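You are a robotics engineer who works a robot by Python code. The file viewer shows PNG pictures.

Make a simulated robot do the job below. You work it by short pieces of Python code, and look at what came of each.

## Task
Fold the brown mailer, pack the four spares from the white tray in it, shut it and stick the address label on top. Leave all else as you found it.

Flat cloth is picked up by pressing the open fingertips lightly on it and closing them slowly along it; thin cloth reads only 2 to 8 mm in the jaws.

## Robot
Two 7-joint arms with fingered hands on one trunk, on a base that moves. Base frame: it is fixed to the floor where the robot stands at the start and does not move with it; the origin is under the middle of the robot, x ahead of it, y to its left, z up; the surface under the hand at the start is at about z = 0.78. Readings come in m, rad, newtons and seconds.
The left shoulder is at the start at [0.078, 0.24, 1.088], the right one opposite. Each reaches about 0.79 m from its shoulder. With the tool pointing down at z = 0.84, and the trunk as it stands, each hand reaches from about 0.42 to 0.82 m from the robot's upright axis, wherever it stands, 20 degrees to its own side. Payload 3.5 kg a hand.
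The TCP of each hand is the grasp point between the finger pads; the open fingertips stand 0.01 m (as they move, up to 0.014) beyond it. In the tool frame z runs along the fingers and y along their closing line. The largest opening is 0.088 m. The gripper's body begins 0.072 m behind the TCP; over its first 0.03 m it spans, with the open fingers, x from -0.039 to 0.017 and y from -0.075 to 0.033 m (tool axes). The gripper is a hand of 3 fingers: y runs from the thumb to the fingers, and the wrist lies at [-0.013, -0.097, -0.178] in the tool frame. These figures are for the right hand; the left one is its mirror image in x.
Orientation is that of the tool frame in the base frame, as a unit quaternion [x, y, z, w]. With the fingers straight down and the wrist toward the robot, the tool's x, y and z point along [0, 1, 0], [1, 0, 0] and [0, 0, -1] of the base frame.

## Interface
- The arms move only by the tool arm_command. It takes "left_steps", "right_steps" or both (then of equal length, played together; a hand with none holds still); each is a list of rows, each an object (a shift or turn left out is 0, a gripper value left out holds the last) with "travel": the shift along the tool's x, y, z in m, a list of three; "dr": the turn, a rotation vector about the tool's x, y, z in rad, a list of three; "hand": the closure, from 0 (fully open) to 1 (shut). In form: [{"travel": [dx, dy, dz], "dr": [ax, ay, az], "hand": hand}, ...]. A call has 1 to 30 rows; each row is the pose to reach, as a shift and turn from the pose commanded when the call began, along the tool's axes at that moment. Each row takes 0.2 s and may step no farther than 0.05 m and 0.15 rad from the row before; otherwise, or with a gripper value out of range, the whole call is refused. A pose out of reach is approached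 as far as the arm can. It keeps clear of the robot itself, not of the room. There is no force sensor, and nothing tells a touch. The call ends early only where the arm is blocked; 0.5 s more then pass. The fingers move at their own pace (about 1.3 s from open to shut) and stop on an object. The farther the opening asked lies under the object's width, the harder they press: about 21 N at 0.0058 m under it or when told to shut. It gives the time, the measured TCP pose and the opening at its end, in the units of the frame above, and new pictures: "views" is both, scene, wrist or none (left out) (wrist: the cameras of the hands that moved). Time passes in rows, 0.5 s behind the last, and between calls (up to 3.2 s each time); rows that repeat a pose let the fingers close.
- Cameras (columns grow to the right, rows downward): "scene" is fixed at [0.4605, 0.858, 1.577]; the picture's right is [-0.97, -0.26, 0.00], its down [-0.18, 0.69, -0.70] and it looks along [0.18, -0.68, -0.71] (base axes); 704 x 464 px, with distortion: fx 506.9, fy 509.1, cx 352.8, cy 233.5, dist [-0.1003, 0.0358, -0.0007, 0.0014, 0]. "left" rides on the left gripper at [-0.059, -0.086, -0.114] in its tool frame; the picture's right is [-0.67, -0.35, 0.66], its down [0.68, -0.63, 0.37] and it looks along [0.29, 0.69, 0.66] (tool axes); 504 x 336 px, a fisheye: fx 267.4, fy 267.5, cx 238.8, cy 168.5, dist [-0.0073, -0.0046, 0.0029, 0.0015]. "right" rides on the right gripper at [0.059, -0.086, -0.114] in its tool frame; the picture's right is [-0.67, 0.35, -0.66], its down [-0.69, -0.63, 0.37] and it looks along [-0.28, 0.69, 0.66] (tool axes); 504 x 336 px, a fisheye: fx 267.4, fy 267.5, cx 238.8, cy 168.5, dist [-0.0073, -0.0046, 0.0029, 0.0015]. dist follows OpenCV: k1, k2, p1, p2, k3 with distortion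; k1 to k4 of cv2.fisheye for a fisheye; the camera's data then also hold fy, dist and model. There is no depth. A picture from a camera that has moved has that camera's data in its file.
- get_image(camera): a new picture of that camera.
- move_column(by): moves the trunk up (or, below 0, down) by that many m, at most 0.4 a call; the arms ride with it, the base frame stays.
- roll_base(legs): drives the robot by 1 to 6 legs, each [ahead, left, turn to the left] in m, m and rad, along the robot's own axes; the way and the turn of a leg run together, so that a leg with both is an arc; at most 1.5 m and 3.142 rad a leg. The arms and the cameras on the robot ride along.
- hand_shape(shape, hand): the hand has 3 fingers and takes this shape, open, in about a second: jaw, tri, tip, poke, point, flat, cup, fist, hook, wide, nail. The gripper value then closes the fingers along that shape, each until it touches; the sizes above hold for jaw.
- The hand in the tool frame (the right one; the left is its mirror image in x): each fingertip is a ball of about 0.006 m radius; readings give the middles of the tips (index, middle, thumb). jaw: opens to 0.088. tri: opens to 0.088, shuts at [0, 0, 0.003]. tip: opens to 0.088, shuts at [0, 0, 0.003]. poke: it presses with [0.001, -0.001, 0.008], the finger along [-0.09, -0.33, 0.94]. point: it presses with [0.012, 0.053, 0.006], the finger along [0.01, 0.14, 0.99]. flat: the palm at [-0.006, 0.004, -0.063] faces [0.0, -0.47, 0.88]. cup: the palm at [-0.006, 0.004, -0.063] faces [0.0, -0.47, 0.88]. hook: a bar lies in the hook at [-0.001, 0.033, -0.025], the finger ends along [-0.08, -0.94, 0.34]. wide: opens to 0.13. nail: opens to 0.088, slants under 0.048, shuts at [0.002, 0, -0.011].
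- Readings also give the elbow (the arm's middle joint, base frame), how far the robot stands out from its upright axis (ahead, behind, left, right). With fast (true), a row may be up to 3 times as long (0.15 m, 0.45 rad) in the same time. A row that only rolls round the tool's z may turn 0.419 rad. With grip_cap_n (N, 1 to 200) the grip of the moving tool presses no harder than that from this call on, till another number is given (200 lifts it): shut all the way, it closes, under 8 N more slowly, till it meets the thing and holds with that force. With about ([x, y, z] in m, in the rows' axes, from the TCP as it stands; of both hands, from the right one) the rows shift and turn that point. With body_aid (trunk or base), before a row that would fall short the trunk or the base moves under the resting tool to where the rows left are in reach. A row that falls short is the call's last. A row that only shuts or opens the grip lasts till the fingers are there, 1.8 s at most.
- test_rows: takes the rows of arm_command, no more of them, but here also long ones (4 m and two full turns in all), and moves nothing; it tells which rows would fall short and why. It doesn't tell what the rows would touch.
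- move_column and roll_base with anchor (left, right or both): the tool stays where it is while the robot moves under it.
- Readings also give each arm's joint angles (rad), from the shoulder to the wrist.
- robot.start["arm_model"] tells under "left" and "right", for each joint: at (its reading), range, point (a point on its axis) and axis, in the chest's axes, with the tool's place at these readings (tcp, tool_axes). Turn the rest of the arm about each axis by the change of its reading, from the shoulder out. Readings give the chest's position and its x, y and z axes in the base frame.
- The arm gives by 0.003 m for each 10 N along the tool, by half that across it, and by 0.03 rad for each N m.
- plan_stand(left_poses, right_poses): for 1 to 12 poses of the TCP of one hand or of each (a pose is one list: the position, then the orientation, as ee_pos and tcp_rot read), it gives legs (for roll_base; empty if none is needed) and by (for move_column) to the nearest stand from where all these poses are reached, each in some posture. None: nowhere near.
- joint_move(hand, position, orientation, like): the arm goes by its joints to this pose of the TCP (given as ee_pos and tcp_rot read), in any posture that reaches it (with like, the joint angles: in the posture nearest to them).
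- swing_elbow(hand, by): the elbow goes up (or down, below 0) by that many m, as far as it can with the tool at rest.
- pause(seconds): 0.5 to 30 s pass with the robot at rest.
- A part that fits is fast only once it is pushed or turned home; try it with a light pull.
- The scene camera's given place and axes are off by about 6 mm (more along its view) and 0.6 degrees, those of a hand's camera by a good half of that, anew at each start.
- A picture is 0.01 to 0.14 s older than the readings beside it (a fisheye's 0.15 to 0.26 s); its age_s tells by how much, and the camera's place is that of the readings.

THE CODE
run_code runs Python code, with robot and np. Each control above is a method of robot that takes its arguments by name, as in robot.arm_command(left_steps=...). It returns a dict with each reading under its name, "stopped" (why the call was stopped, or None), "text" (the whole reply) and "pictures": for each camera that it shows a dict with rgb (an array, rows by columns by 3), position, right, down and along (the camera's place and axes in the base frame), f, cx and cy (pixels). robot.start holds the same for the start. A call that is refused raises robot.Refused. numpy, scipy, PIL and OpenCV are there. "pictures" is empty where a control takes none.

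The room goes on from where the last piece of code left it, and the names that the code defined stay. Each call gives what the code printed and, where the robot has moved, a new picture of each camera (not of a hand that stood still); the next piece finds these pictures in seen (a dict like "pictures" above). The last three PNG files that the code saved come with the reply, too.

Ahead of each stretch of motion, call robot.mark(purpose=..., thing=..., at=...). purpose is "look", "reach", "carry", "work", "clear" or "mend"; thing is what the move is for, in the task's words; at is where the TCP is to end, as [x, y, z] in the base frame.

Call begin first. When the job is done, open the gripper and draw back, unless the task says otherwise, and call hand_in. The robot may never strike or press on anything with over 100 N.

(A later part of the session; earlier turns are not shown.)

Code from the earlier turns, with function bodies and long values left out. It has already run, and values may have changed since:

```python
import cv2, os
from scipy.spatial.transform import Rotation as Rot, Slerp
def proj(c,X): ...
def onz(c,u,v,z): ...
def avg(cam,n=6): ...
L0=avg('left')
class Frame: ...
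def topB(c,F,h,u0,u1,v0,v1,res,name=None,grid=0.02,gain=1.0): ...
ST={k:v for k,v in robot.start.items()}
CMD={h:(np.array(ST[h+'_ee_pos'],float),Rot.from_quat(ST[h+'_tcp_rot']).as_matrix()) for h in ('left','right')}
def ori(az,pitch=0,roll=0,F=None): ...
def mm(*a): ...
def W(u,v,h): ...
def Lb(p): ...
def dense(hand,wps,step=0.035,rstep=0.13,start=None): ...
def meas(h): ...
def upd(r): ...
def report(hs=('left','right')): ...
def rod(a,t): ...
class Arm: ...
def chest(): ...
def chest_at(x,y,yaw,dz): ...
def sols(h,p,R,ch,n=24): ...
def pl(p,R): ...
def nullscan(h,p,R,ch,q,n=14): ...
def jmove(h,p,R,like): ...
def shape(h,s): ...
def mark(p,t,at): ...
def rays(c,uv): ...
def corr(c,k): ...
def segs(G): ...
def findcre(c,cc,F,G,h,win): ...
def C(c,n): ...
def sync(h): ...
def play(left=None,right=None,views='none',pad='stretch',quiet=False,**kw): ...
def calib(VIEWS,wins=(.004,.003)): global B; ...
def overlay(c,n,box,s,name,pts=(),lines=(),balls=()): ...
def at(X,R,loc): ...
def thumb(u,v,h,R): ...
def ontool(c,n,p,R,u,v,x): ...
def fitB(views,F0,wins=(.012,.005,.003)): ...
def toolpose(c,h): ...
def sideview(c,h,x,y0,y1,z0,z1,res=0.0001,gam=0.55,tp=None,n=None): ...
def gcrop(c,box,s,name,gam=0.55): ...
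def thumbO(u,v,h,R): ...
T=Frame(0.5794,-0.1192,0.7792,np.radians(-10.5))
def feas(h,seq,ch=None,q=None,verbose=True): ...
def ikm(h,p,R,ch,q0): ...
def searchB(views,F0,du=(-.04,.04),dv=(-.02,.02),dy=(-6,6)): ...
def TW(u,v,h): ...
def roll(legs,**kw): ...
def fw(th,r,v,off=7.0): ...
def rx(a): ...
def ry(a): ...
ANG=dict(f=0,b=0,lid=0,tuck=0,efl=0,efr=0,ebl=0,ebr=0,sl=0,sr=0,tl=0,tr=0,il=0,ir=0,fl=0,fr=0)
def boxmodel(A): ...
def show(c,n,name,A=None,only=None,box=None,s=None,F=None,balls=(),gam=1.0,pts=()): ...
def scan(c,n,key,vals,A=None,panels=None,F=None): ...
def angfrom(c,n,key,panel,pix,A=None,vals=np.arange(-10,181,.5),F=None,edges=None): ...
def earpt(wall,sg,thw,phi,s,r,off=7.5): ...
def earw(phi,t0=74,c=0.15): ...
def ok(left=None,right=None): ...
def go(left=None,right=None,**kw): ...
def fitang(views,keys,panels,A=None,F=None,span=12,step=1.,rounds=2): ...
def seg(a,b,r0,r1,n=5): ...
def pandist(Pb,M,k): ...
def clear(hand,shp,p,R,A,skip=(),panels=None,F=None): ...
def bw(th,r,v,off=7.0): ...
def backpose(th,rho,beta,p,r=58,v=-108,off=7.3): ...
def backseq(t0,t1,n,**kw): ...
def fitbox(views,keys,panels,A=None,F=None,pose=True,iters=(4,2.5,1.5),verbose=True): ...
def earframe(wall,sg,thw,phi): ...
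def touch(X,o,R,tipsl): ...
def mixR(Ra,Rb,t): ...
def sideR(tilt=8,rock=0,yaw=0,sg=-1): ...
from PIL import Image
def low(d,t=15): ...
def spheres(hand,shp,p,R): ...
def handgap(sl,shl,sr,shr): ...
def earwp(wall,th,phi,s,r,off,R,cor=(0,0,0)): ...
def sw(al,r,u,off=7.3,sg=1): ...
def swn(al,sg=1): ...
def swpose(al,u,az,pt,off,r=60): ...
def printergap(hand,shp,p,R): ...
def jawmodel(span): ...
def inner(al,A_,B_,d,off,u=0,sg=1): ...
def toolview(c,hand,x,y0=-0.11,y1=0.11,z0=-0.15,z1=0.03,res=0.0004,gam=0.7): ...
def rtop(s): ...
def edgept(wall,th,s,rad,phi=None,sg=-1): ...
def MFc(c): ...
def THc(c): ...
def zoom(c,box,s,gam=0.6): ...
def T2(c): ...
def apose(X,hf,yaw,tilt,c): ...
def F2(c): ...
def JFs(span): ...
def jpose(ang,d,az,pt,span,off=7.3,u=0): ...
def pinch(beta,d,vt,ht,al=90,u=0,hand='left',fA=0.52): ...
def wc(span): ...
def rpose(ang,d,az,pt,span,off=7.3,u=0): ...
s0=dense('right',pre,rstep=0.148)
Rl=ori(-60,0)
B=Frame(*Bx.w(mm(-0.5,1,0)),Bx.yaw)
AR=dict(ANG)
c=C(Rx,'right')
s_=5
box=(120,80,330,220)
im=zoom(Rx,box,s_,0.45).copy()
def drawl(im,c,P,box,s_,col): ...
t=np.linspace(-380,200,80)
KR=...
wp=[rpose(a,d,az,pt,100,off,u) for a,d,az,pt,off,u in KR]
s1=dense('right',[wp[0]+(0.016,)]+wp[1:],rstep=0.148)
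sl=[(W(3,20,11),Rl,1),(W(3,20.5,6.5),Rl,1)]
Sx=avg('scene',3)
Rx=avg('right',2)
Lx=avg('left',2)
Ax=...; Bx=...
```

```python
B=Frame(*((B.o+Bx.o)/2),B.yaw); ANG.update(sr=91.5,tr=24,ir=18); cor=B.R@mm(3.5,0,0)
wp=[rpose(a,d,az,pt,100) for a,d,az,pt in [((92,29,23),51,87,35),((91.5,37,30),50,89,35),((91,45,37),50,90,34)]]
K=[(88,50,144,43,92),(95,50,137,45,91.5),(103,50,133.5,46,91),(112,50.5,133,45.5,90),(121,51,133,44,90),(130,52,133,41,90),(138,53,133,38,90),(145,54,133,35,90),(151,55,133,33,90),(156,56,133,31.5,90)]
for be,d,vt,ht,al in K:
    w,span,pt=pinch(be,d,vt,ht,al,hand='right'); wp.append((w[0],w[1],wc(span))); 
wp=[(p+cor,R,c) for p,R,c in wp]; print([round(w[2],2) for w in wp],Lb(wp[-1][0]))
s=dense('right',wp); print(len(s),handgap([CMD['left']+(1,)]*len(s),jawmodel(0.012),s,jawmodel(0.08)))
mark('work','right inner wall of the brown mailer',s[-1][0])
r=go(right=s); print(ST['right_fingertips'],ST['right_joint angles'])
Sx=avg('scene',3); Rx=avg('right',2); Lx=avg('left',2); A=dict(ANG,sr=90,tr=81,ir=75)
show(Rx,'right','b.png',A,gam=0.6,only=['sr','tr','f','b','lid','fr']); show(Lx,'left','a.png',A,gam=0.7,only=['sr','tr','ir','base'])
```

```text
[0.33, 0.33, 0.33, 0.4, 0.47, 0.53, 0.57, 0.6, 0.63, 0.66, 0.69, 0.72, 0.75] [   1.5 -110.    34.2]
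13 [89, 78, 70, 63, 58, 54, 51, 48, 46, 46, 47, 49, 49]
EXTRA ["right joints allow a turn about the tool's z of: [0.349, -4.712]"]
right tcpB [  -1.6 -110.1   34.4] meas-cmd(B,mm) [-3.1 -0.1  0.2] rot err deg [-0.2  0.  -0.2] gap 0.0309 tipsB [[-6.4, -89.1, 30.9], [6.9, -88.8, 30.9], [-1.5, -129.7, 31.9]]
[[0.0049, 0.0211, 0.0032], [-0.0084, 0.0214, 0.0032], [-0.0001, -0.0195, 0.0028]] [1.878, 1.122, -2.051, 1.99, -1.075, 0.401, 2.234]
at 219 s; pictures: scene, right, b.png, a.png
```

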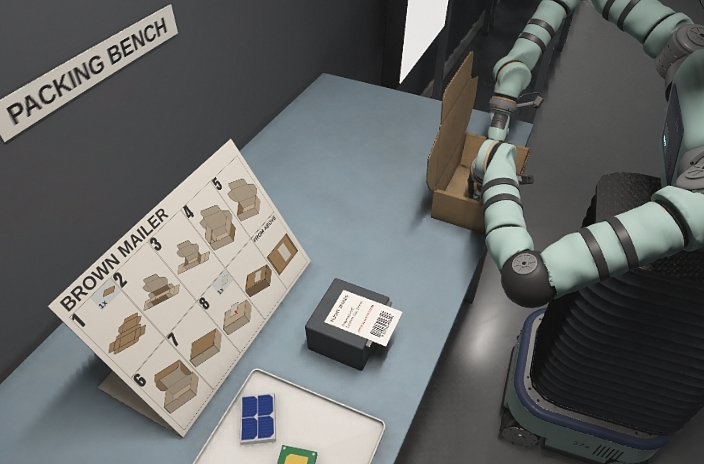

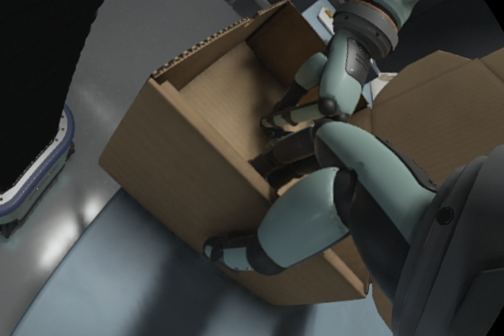

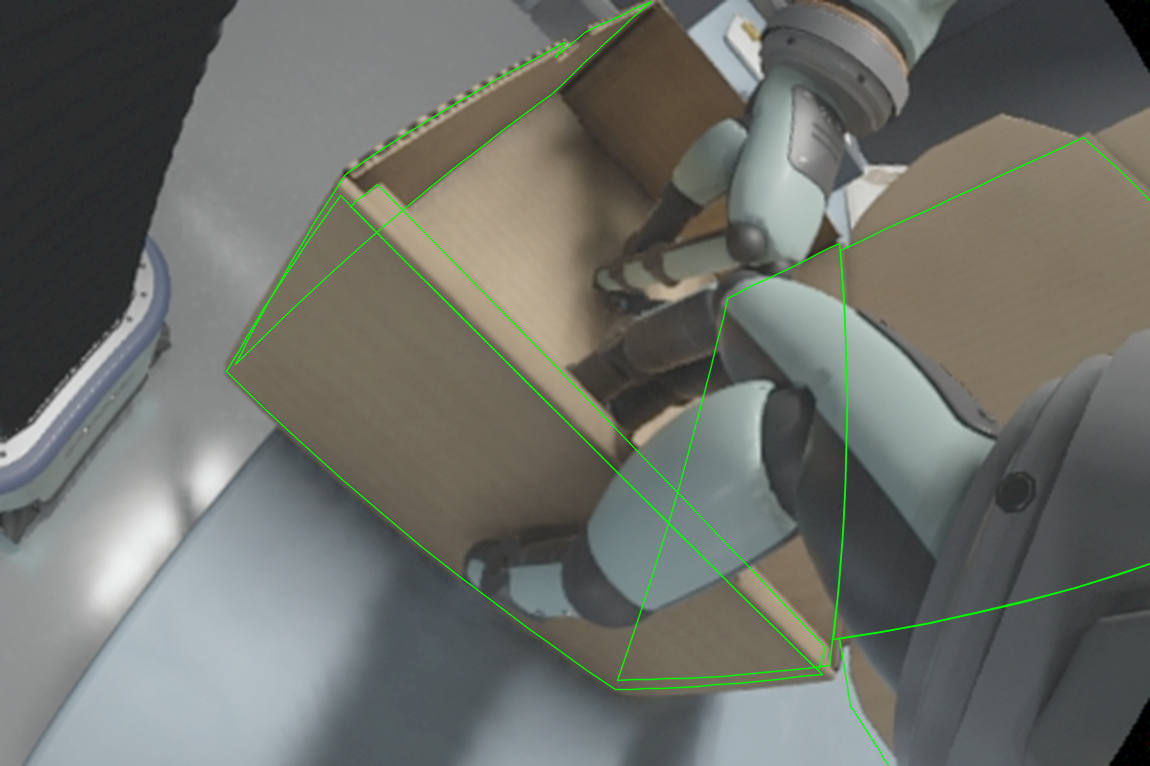

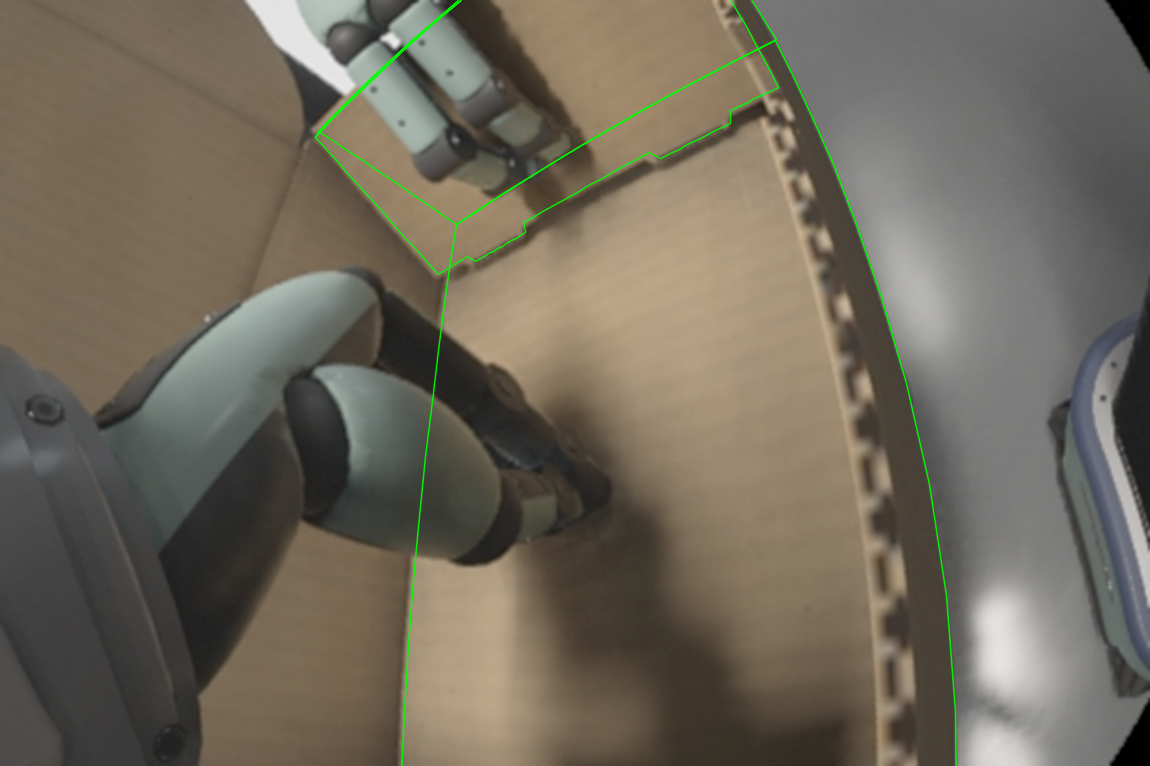

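```python
s=[(W(-2,v,h)+cor,ori(90,pt),c) for v,h,pt,c in[(-111,34,0,0.81),(-113,34,2,0.87),(-115,34,5,0.93),(-117,34,8,1),(-118.5,34,11,1),(-119.5,34,13.5,1),(-120,34,15,1),(-120,34,15,1)]]
mark('work','right inner wall of the brown mailer',s[-1][0])
r=go(right=s); print(ST['right_fingertips'],ST['right_joint angles']); report(('left',))
Sx=avg('scene',1); Rx=avg('right',2); Lx=avg('left',6); Lprev=Lx; A=dict(ANG,sr=91,tr=89,ir=90)
show(Rx,'right','b.png',A,gam=0.6,only=['sr','tr','f','b','lid','fr']); Image.fromarray(zoom(Lx,(120,0,350,130),5,0.6)).save('a.png')
```

```text
EXTRA ["right joints allow a turn about the tool's z of: [1.92, -4.363]"]
right tcpB [  -0.7 -119.5   32.3] meas-cmd(B,mm) [-2.2  0.5 -1.7] rot err deg [ 0.  -0.3 -0.1] gap 0.0182 tipsB [[-6.6, -107.6, 34.0], [8.7, -107.5, 34.6], [-0.8, -128.4, 30.1]]
[[0.0059, 0.012, 0.0014], [-0.0094, 0.0122, 0.0009], [0.0001, -0.0091, -0.0002]] [1.436, 1.29, -1.634, 1.963, -0.806, 0.483, 1.714]
left tcpB [ 2.9 20.2 13. ] meas-cmd(B,mm) [ 0.2 -0.6  6.5] rot err deg [ 0.   0.3 -0.1] gap 0.0 tipsB [[-2.0, 19.1, 11.4], [11.8, 22.9, 10.8], [4.4, 20.5, 11.7]]
at 222 s; pictures: scene, right, b.png, a.png
```

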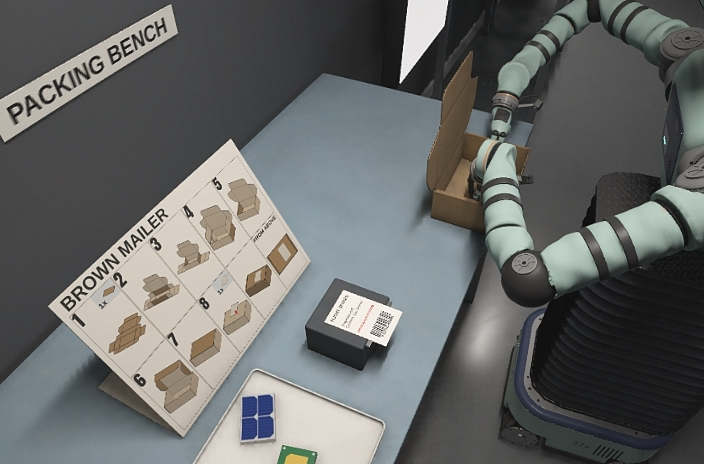

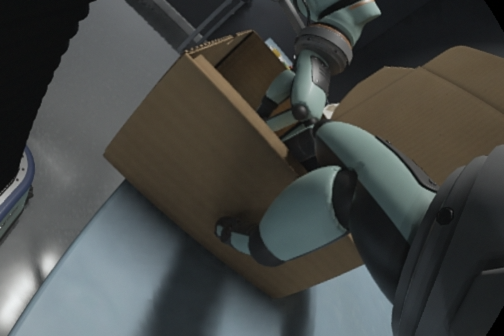

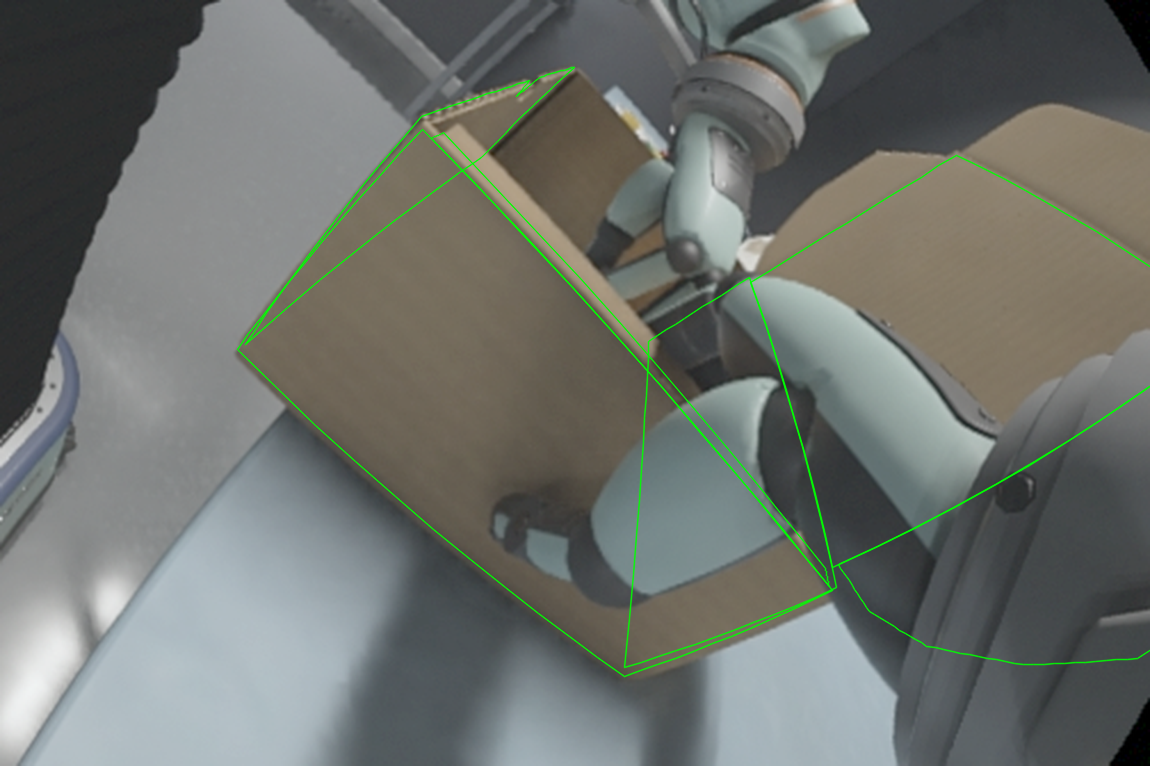

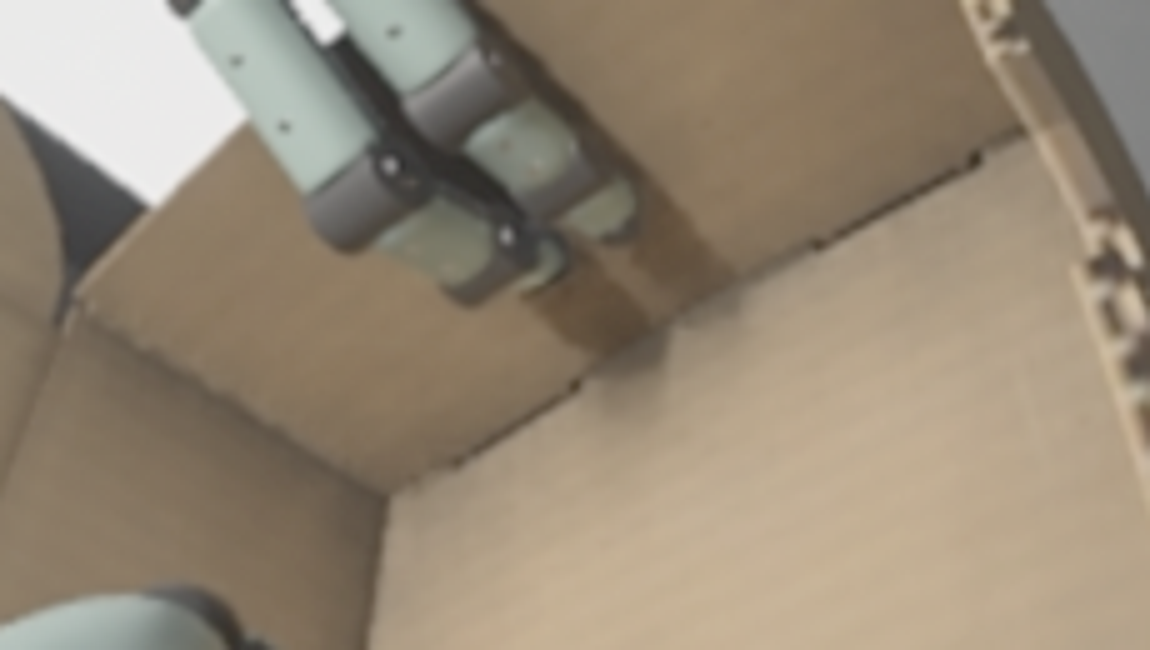

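```python
s=[(W(-2,v,h)+cor,ori(90,pt),1) for v,h,pt in[(-119.5,31,11),(-119.5,27.5,8),(-119.5,24,6),(-120,20.5,6),(-120.5,17.5,6),(-121,15,6),(-121.5,13.5,6)]]
mark('work','right inner wall of the brown mailer, tabs into their slots',s[-1][0])
r=go(right=s,grip_cap_n=10); print(ST['right_fingertips'],ST['right_joint angles']); report(('left',))
Sx=avg('scene',1); Rx=avg('right',2); Lx=avg('left',6)
show(Rx,'right','b.png',A,gam=0.6,only=['sr','tr','f','b','lid','fr']); Image.fromarray(np.vstack([zoom(Lprev,(120,0,350,110),5,0.6),zoom(Lx,(120,0,350,110),5,0.6)])).save('a.png')
```

```text
EXTRA ["right joints allow a turn about the tool's z of: [1.92, -4.538]"]
right tcpB [  -1.  -120.4   17.3] meas-cmd(B,mm) [-2.5  1.1  3.8] rot err deg [-0.1 -0.3 -0. ] gap 0.0129 tipsB [[-4.7, -111.7, 15.9], [7.5, -111.3, 17.2], [-0.8, -129.9, 14.0]]
[[0.0038, 0.0085, 0.0023], [-0.0084, 0.009, 0.0011], [-0.0001, -0.0098, 0.0023]] [1.651, 1.206, -1.878, 1.962, -0.972, 0.412, 1.981]
left tcpB [ 2.6 20.3 13. ] meas-cmd(B,mm) [-0.1 -0.4  6.5] rot err deg [-0.1 -0.1 -0.1] gap 0.0 tipsB [[-2.2, 19.2, 11.4], [11.5, 23.0, 10.8], [4.2, 20.6, 11.7]]
at 224 s; pictures: scene, right, b.png, a.png
```

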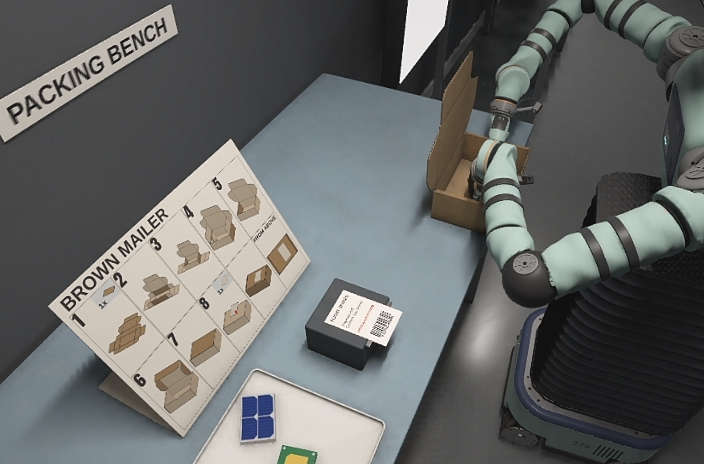

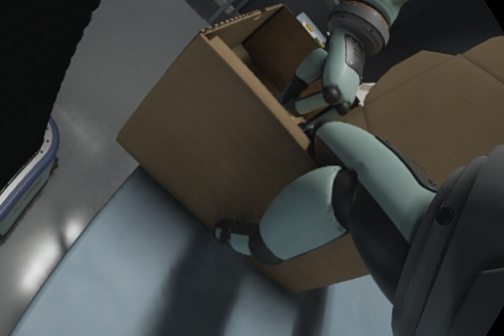

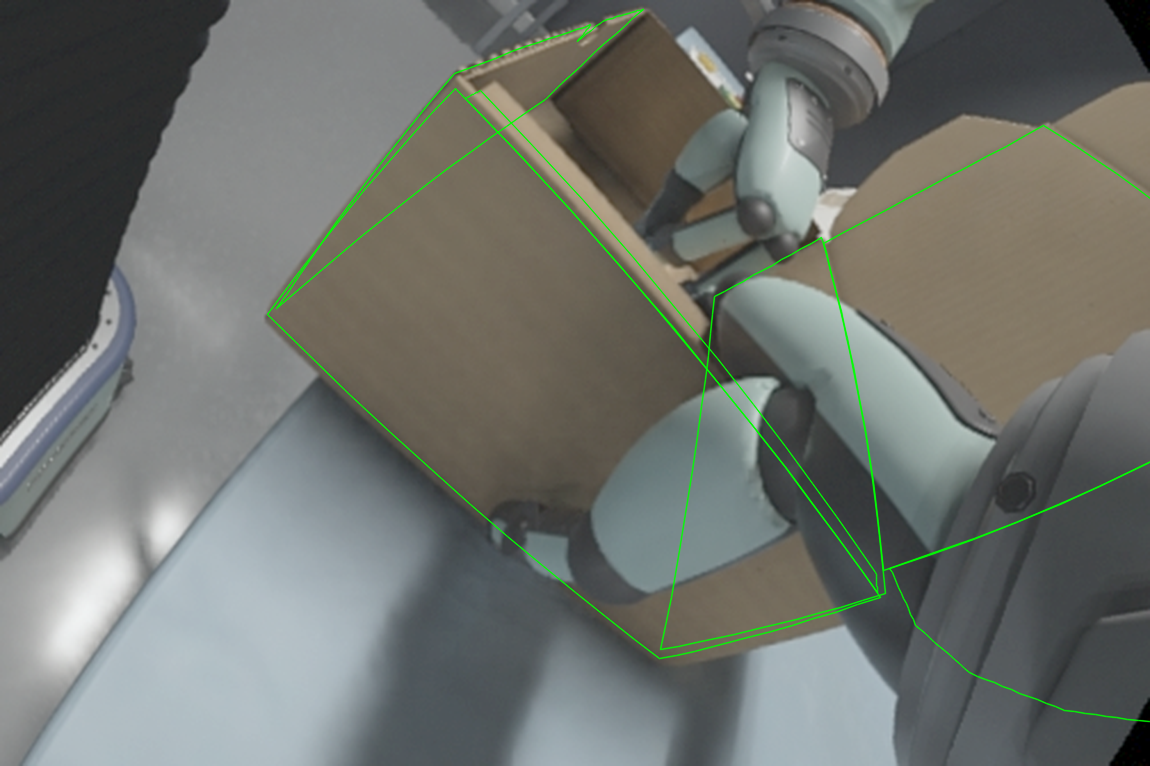

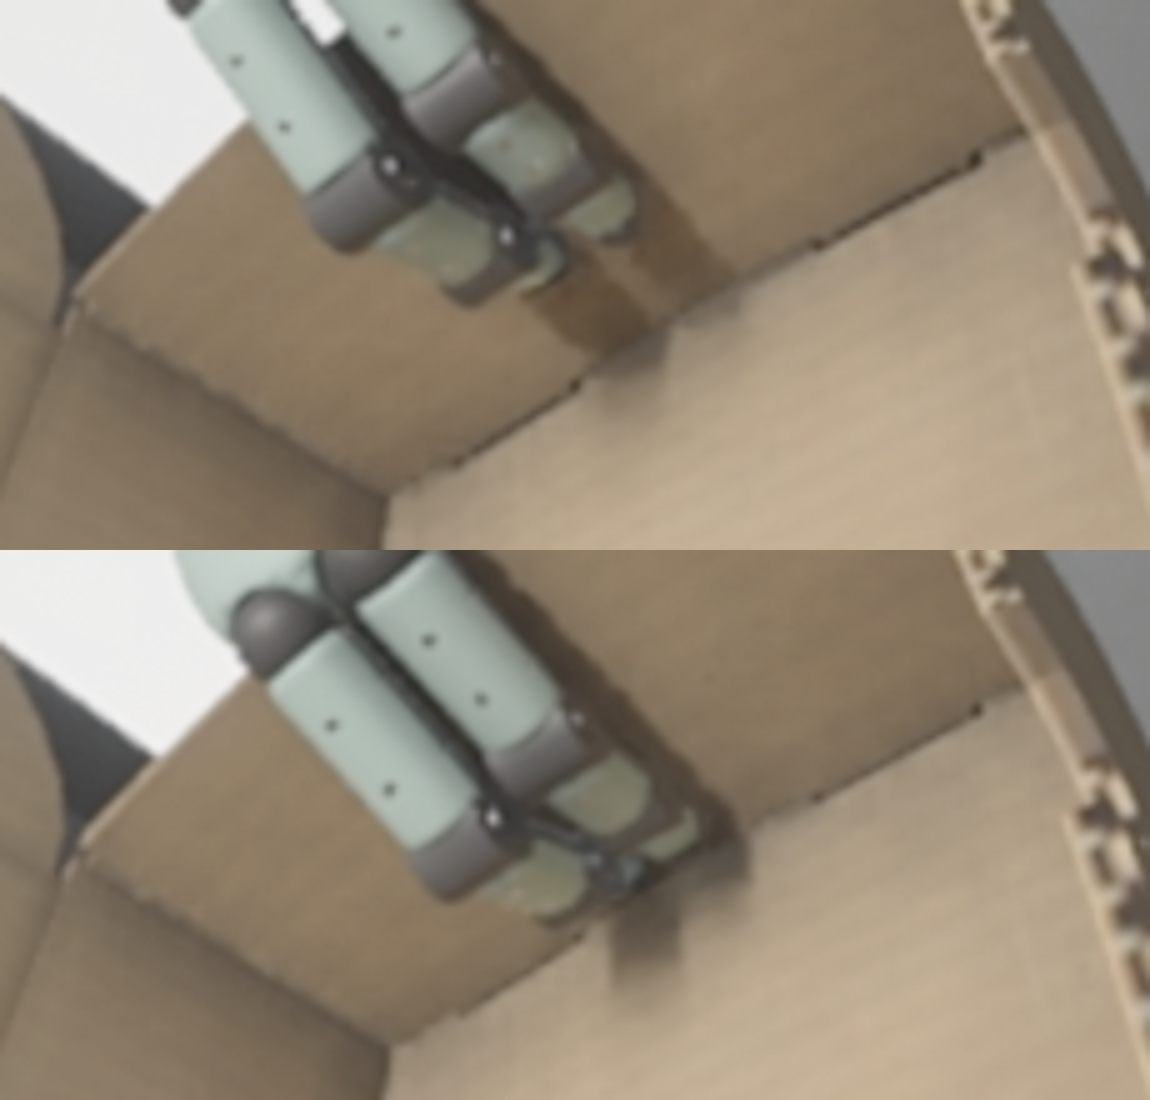

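```python
ANG.update(sr=91,tr=89,ir=90)
Sx=avg('scene',8)
Image.fromarray(zoom(L0,(60,60,300,300),4.5,0.9)).save('a.png')
Image.fromarray(zoom(Sx,(180,360,400,464),5,1.0)).save('b.png')
topB(C(L0,'left'),T,0.012,-0.25,0.15,0.35,0.98,0.0006,'c.png',grid=0.05)
rp=np.array(ST['robot x, y, heading']); print('robot in T',T.l(np.array([rp[0],rp[1],0.7792]))*1000,'box in T',T.l(B.o)*1000)
```

```text
robot in T [-621.7485  -41.4996    0.    ] box in T [-166.8046  -13.3787    0.    ]
at 224 s; pictures: a.png, b.png, c.png
```

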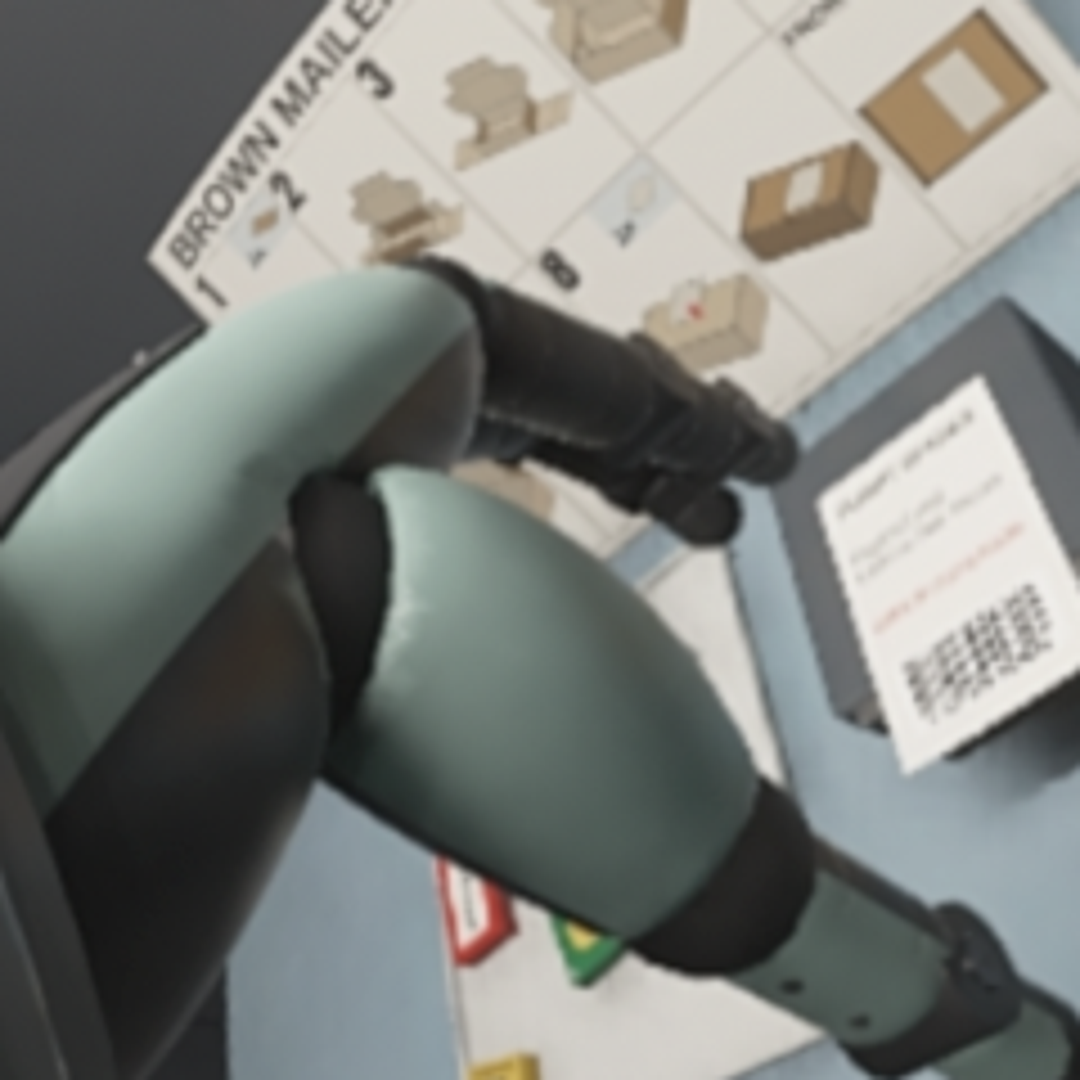

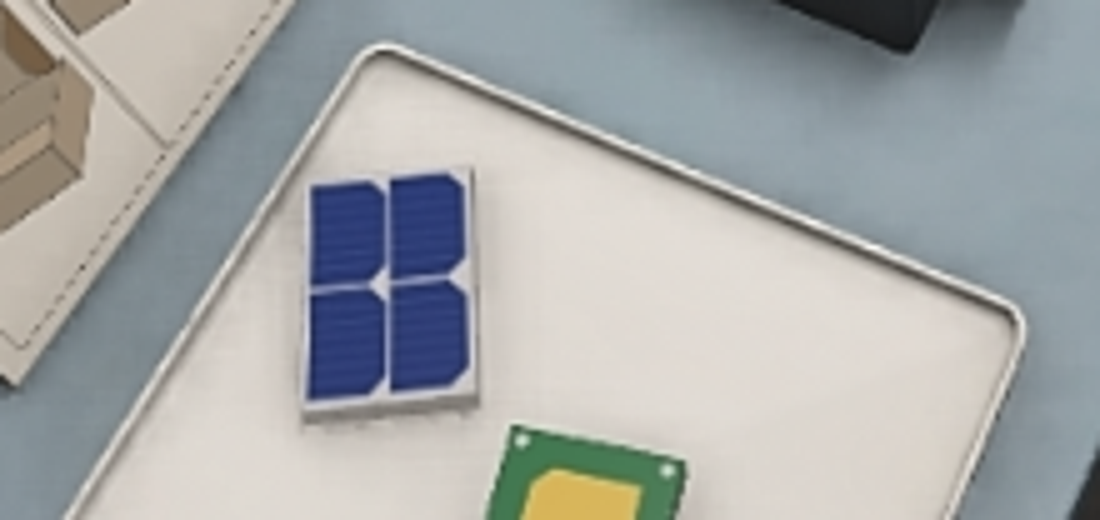

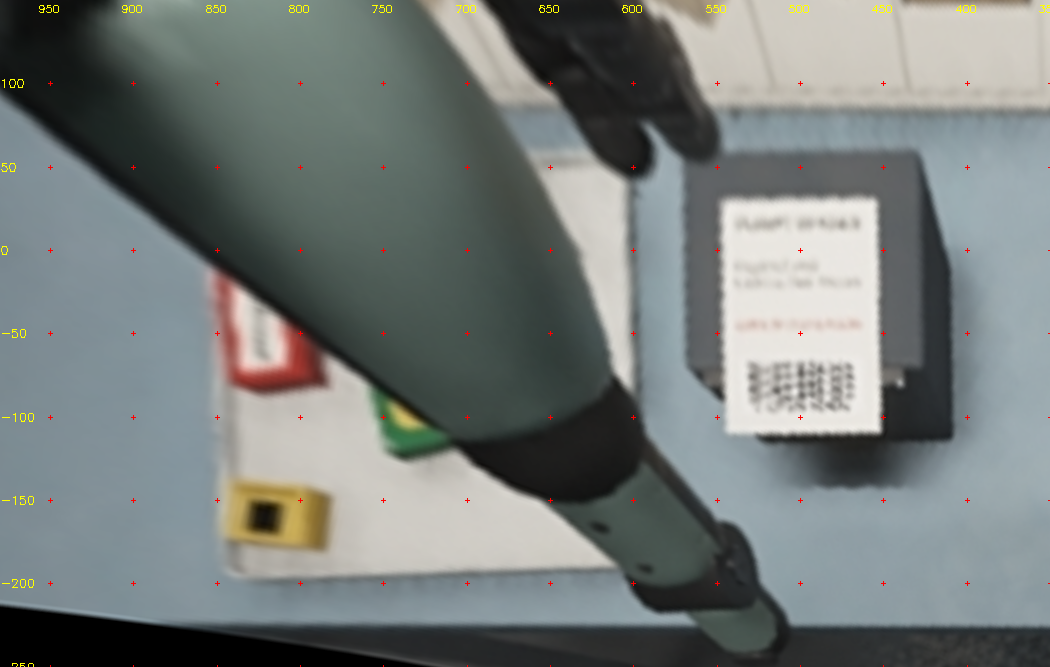

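```python
def ps(P,R): return [float(x) for x in list(P)+list(Rot.from_matrix(R).as_quat())]
Lp=[ps(TW(*x),ori(az,0,0,T)) for x,az in [((5,665,12),30),((-85,715,12),20),((-40,805,15),60),((-160,805,15),0),((-110,215,15),-20),((-110,150,110),-20),((-140,470,73),0)]]
print(robot.plan_stand(left_poses=Lp)['text'])
```

```text
legs: [[0.075, 0.225, 0.0]]
by: -0.1
at 224 s; pictures: scene
```

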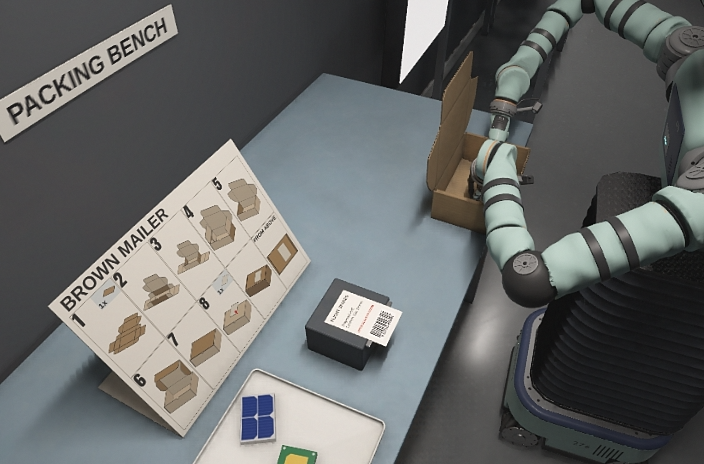

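```python
cS=C(Sx,'scene')
def Tz(c,u,v,h): return T.l(onz(c,u,v,T.o[2]+h/1000))*1000
sp=np.array([Tz(cS,180+x/5-0.5,360+y/5-0.5,11) for x,y in[(305,183),(472,166),(478,395),(302,408)]]); print(sp.round(1),np.linalg.norm(sp-np.roll(sp,1,0),axis=1).round(1),sp.mean(0).round(1))
pc=np.array([Tz(cS,180+x/5-0.5,360+y/5-0.5,11) for x,y in[(512,425),(687,462)]]); print(pc.round(1),np.linalg.norm(pc[0]-pc[1]))
qL=np.array([0.9,0.8,-0.6,1.5,1.7,-1.4,0.0])
for ah,lf in[(0.045,0.27),(0.05,0.32)]:
    d=Rot.from_euler('z',rp[2]).apply([ah,lf,0]); x,y=rp[0]+d[0],rp[1]+d[1]; print('stand',(T.l(np.array([x,y,0.78]))*1000).round())
    ch0=chest(); ch=(ch0[0]+d,ch0[1])
    for nm,X in[('solar',(5,665,10)),('pcb',(-85,715,10)),('red',(-45,805,12)),('yellow',(-160,805,12)),('boxR',(-110,160,12)),('boxRup',(-110,160,125)),('boxL',(-110,280,12)),('boxLup',(-110,280,125))]:
        print('  ',nm,[(az,ikm('left',TW(*X),ori(az,0,0,T),ch,qL)) for az in(-30,0,30,60,90)])
```

```text
[[ 49.  665.8  11. ]
 [  1.9 635.5  11. ]
 [-41.  702.1  11. ]
 [  6.7 730.7  11. ]] [77.4 56.  79.2 55.6] [  4.2 683.5  11. ]
[[ -55.6  705.7   11. ]
 [-110.4  691.7   11. ]] 56.542817839539715
stand [-601.  231.    1.]
   solar [(-30, '1.01(4)'), (0, '1.21(4)'), (30, '1.13(4)'), (60, '0.95(6)'), (90, '0.63(2)')]
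   pcb [(-30, '1.09(5)'), (0, '0.93(4)'), (30, '0.82(4)'), (60, '0.87(4)'), (90, '0.55(2)')]
   red [(-30, '0.56(4)'), (0, '1.03(4)'), (30, '1.21(4)'), (60, '1.20(4)'), (90, '0.86(6)')]
   yellow [(-30, '0.95(5)'), (0, '0.98(4)'), (30, '0.82(4)'), (60, '0.79(4)'), (90, '0.52(7)')]
   boxR [(-30, '0.69(2)'), (0, '0.51(2)'), (30, '0.09(2)'), (60, 'X40'), (90, 'X271')]
   boxRup [(-30, '0.77(4)'), (0, '0.74(2)'), (30, '0.31(7)'), (60, 'X194'), (90, 'X401')]
   boxL [(-30, '0.62(4)'), (0, '0.63(4)'), (30, '0.20(2)'), (60, 'X6'), (90, 'X95')]
   boxLup [(-30, '0.51(4)'), (0, '0.51(4)'), (30, '0.26(7)'), (60, '0.07(7)'), (90, 'X17')]
stand [-600.  282.    1.]
   solar [(-30, '1.17(4)'), (0, '1.09(4)'), (30, '1.05(4)'), (60, '0.81(6)'), (90, '0.44(2)')]
   pcb [(-30, '1.00(4)'), (0, '0.79(4)'), (30, '0.71(4)'), (60, '0.75(6)'), (90, '0.35(2)')]
   red [(-30, '0.93(4)'), (0, '1.23(4)'), (30, '1.09(4)'), (60, '1.12(6)'), (90, '0.71(6)')]
   yellow [(-30, '0.97(5)'), (0, '0.79(4)'), (30, '0.66(4)'), (60, '0.66(4)'), (90, '0.25(7)')]
   boxR [(-30, '0.56(2)'), (0, '0.40(2)'), (30, '0.10(2)'), (60, 'X64'), (90, 'X385')]
   boxRup [(-30, '0.67(2)'), (0, '0.58(2)'), (30, 'X23'), (60, 'X244'), (90, 'X655')]
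   boxL [(-30, '0.70(4)'), (0, '0.67(2)'), (30, '0.14(2)'), (60, 'X19'), (90, 'X162')]
   boxLup [(-30, '0.60(4)'), (0, '0.63(4)'), (30, '0.27(7)'), (60, '0.07(7)'), (90, 'X53')]
at 224 s; pictures: none, as the robot has not moved
```

```python
AH,LF=0.045,0.27; dW=Rot.from_euler('z',rp[2]).apply([AH,LF,0]); dT=T.R.T@dW*1000; print(dT)
Rsol=ori(32,0,0,T); hov=TW(-5,690,135)-dW
sl=dense('left',[(W(3,22,30),Rl,1,0.02),(W(-5,50,125),ori(-45,0),0.7,0.04),(W(20,200,150),ori(-15,0),0.2,0.045),(hov,Rsol,0,0.045)],rstep=0.148); feas('left',sl)
print([low(clear('left',jawmodel((100-87*g)/1000),p,R,ANG),20) for p,R,g in sl[1:]],min(printergap('left',jawmodel(0.1),p,R) for p,R,g in sl))
sh=T.R@mm(-110+166.8-dT[0],215+13.4-dT[1],0); print(sh)
pr=W(1.5,-120,18.5); Rr=ori(90,6)
sr=[(pr,Rr,1)]*5+dense('right',[(pr+sh,Rr,1,0.009)],start=(pr,Rr)); feas('right',sr); print(len(sl),len(sr))
mark('carry','brown mailer',pr+sh+dW)
r=go(left=sl,right=sr,pad='hold',grip_cap_n=200); print(ST['right_fingertips'])
B=Frame(*(B.o+sh),B.yaw)
Sx=avg('scene',2); Rx=avg('right',1)
show(Sx,'scene','a.png',ANG,box=(370,20,570,270)); show(Rx,'right','b.png',ANG,gam=0.6,only=['sr','tr','f','b','lid','fr'])
```

```text
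[ 20.7528 272.9365   0.    ]
  err 0.0 mm margin (np.float64(0.28), np.int64(4)) q [ 1.27  1.31 -0.99  1.5   1.43 -1.43  1.46] elbow [0.28 0.4  1.09]
[{'middle': (19, 'base'), 'thumb': (19, 'base')}, {}, {}, {}, {}, {}, {}, {'index': (18, 'fl'), 'middle': (19, 'fl')}, {}, {}, {}, {}, {}, {}] 52
[ 0.0273 -0.0504  0.    ]
  err 0.0 mm margin (np.float64(0.57), np.int64(4)) q [ 1.31  1.26 -1.43  1.78 -1.16  0.78  1.82] elbow [ 0.2  -0.54  1.08]
15 12
EXTRA ["left joints allow a turn about the tool's z of: [1.745, -1.745]", "right joints allow a turn about the tool's z of: [2.094, -4.538]"]
left tcpB [144.9 425.4 138.6] meas-cmd(B,mm) [ 0.8 -4.1  3.6] rot err deg [ 0.   0.  -0.1] gap 0.0821 tipsB [[187.6, 444.7, 134.9], [182.9, 458.9, 135.3], [101.9, 399.7, 137.8]]
right tcpB [  35.  -163.6   19.2] meas-cmd(B,mm) [-2.2  1.1  0.7] rot err deg [-0.2 -0.2 -0. ] gap 0.0098 tipsB [[29.4, -154.1, 18.0], [44.6, -154.1, 19.4], [35.1, -170.4, 17.2]]
[[0.0056, 0.0094, 0.0021], [-0.0096, 0.0095, 0.0008], [-0.0001, -0.0069, 0.0013]]
at 228 s; pictures: scene, right, left, a.png, b.png
```

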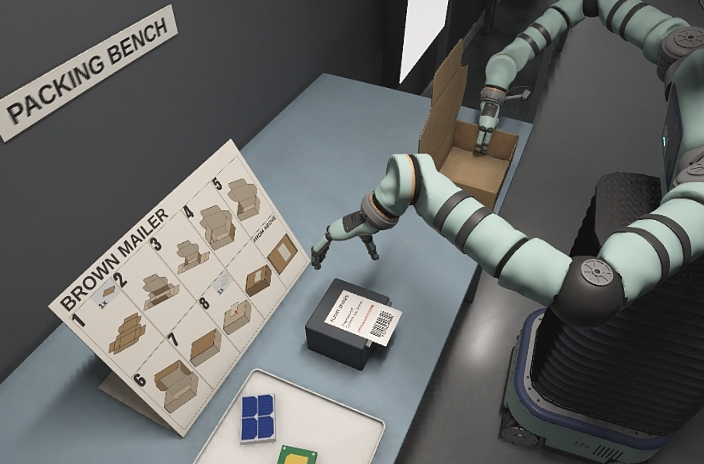

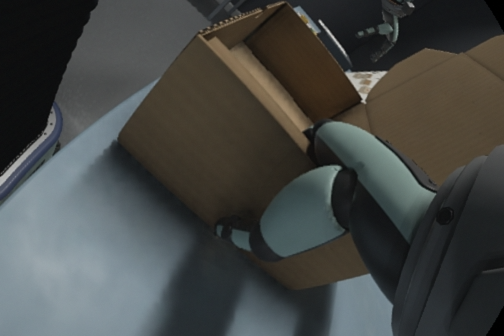

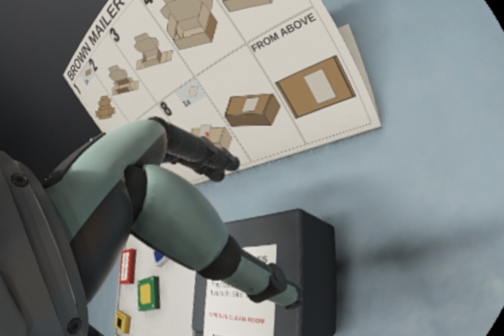

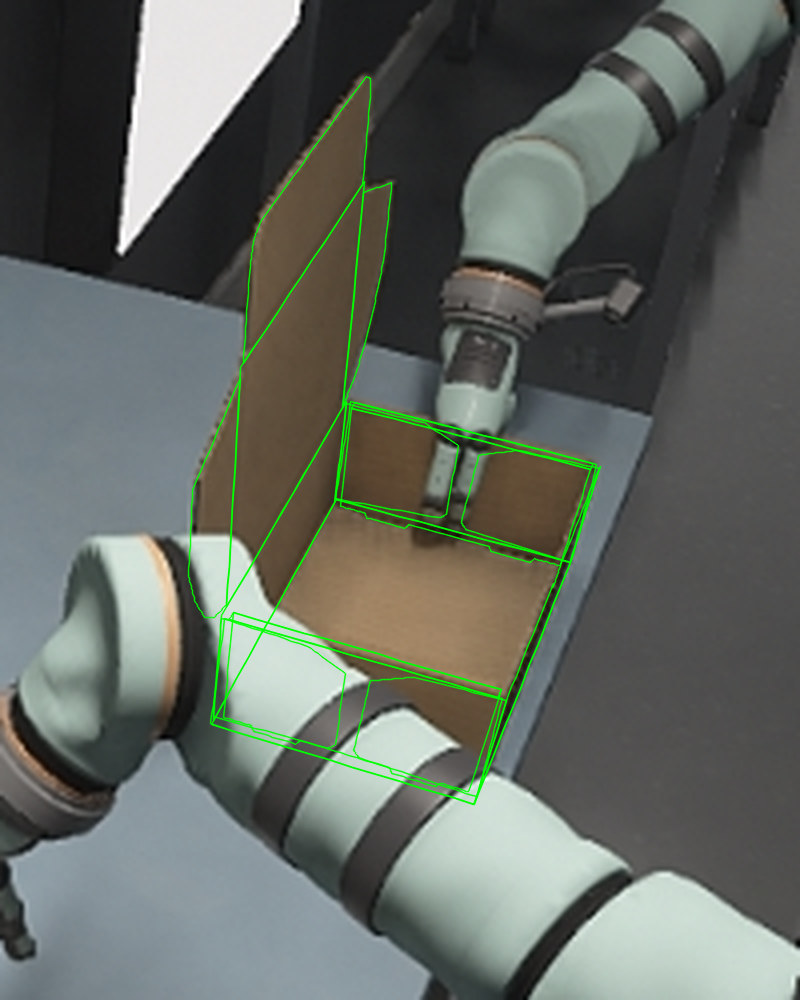

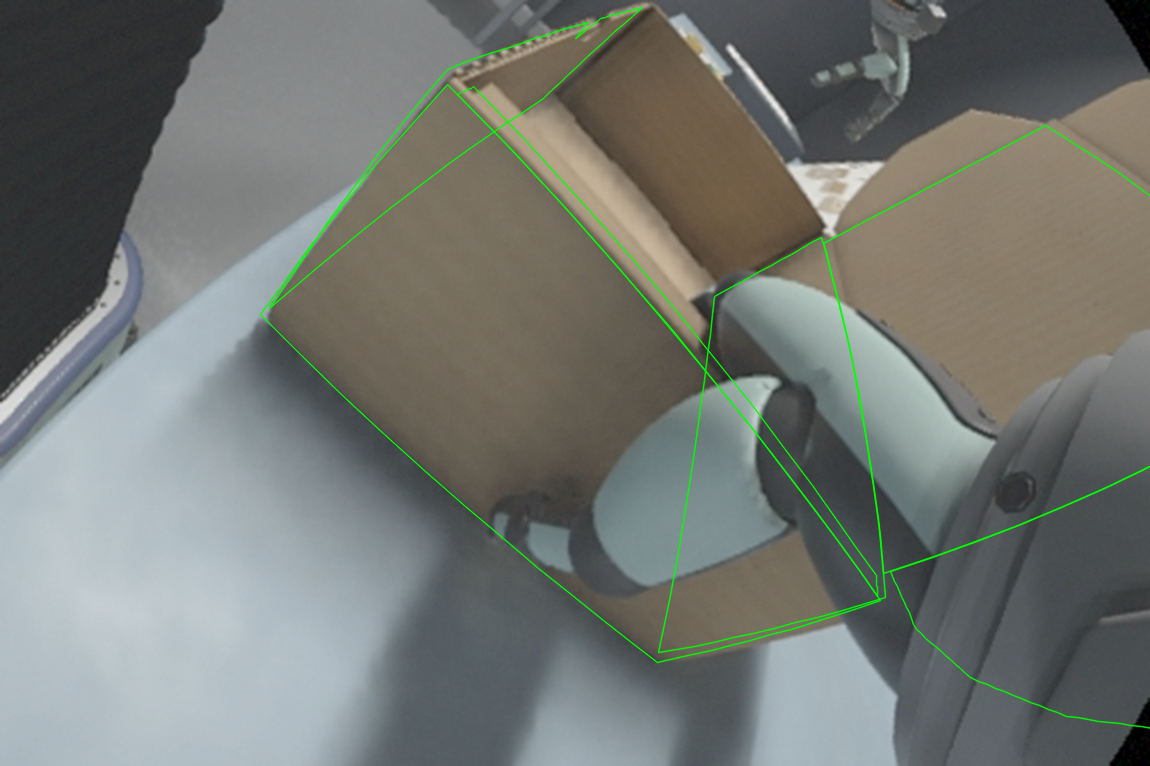

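```python
Lt1=avg('left',4)
pb=meas('right')
mark('carry','brown mailer',CMD['right'][0]+dW)
r=roll([[AH,LF,0.0]]); 
sync('left'); sync('right'); report()
pa=meas('right'); dyaw=Rot.from_matrix(pa[1]@pb[1].T).as_rotvec()[2]
o=pa[0]+Rot.from_euler('z',dyaw).apply(B.o-pb[0]); B=Frame(o[0],o[1],B.o[2],B.yaw+dyaw); print(T.l(B.o)*1000,np.degrees(B.yaw))
Sx=avg('scene',3); Lt2=avg('left',4)
show(Sx,'scene','a.png',ANG,box=(300,60,570,330)); Image.fromarray(zoom(Lt2,(0,0,504,336),2.3,0.9)).save('b.png')
```

```text
None [0.0356, 0.2118, -0.088] []
left tcpB [129.3 743.5 136.5] meas-cmd(B,mm) [0. 0. 0.] rot err deg [0. 0. 0.] gap 0.0821 tipsB [[171.9, 763.1, 132.8], [167.1, 777.3, 133.2], [86.5, 717.5, 135.7]]
right tcpB [ 27.  154.6  18.1] meas-cmd(B,mm) [0. 0. 0.] rot err deg [0. 0. 0.] gap 0.0095 tipsB [[20.6, 162.3, 16.7], [36.3, 164.1, 18.1], [27.6, 145.9, 15.2]]
[-106.103   215.6744    0.    ] -9.513418739622868
at 230 s; pictures: scene, right, left, a.png, b.png
```

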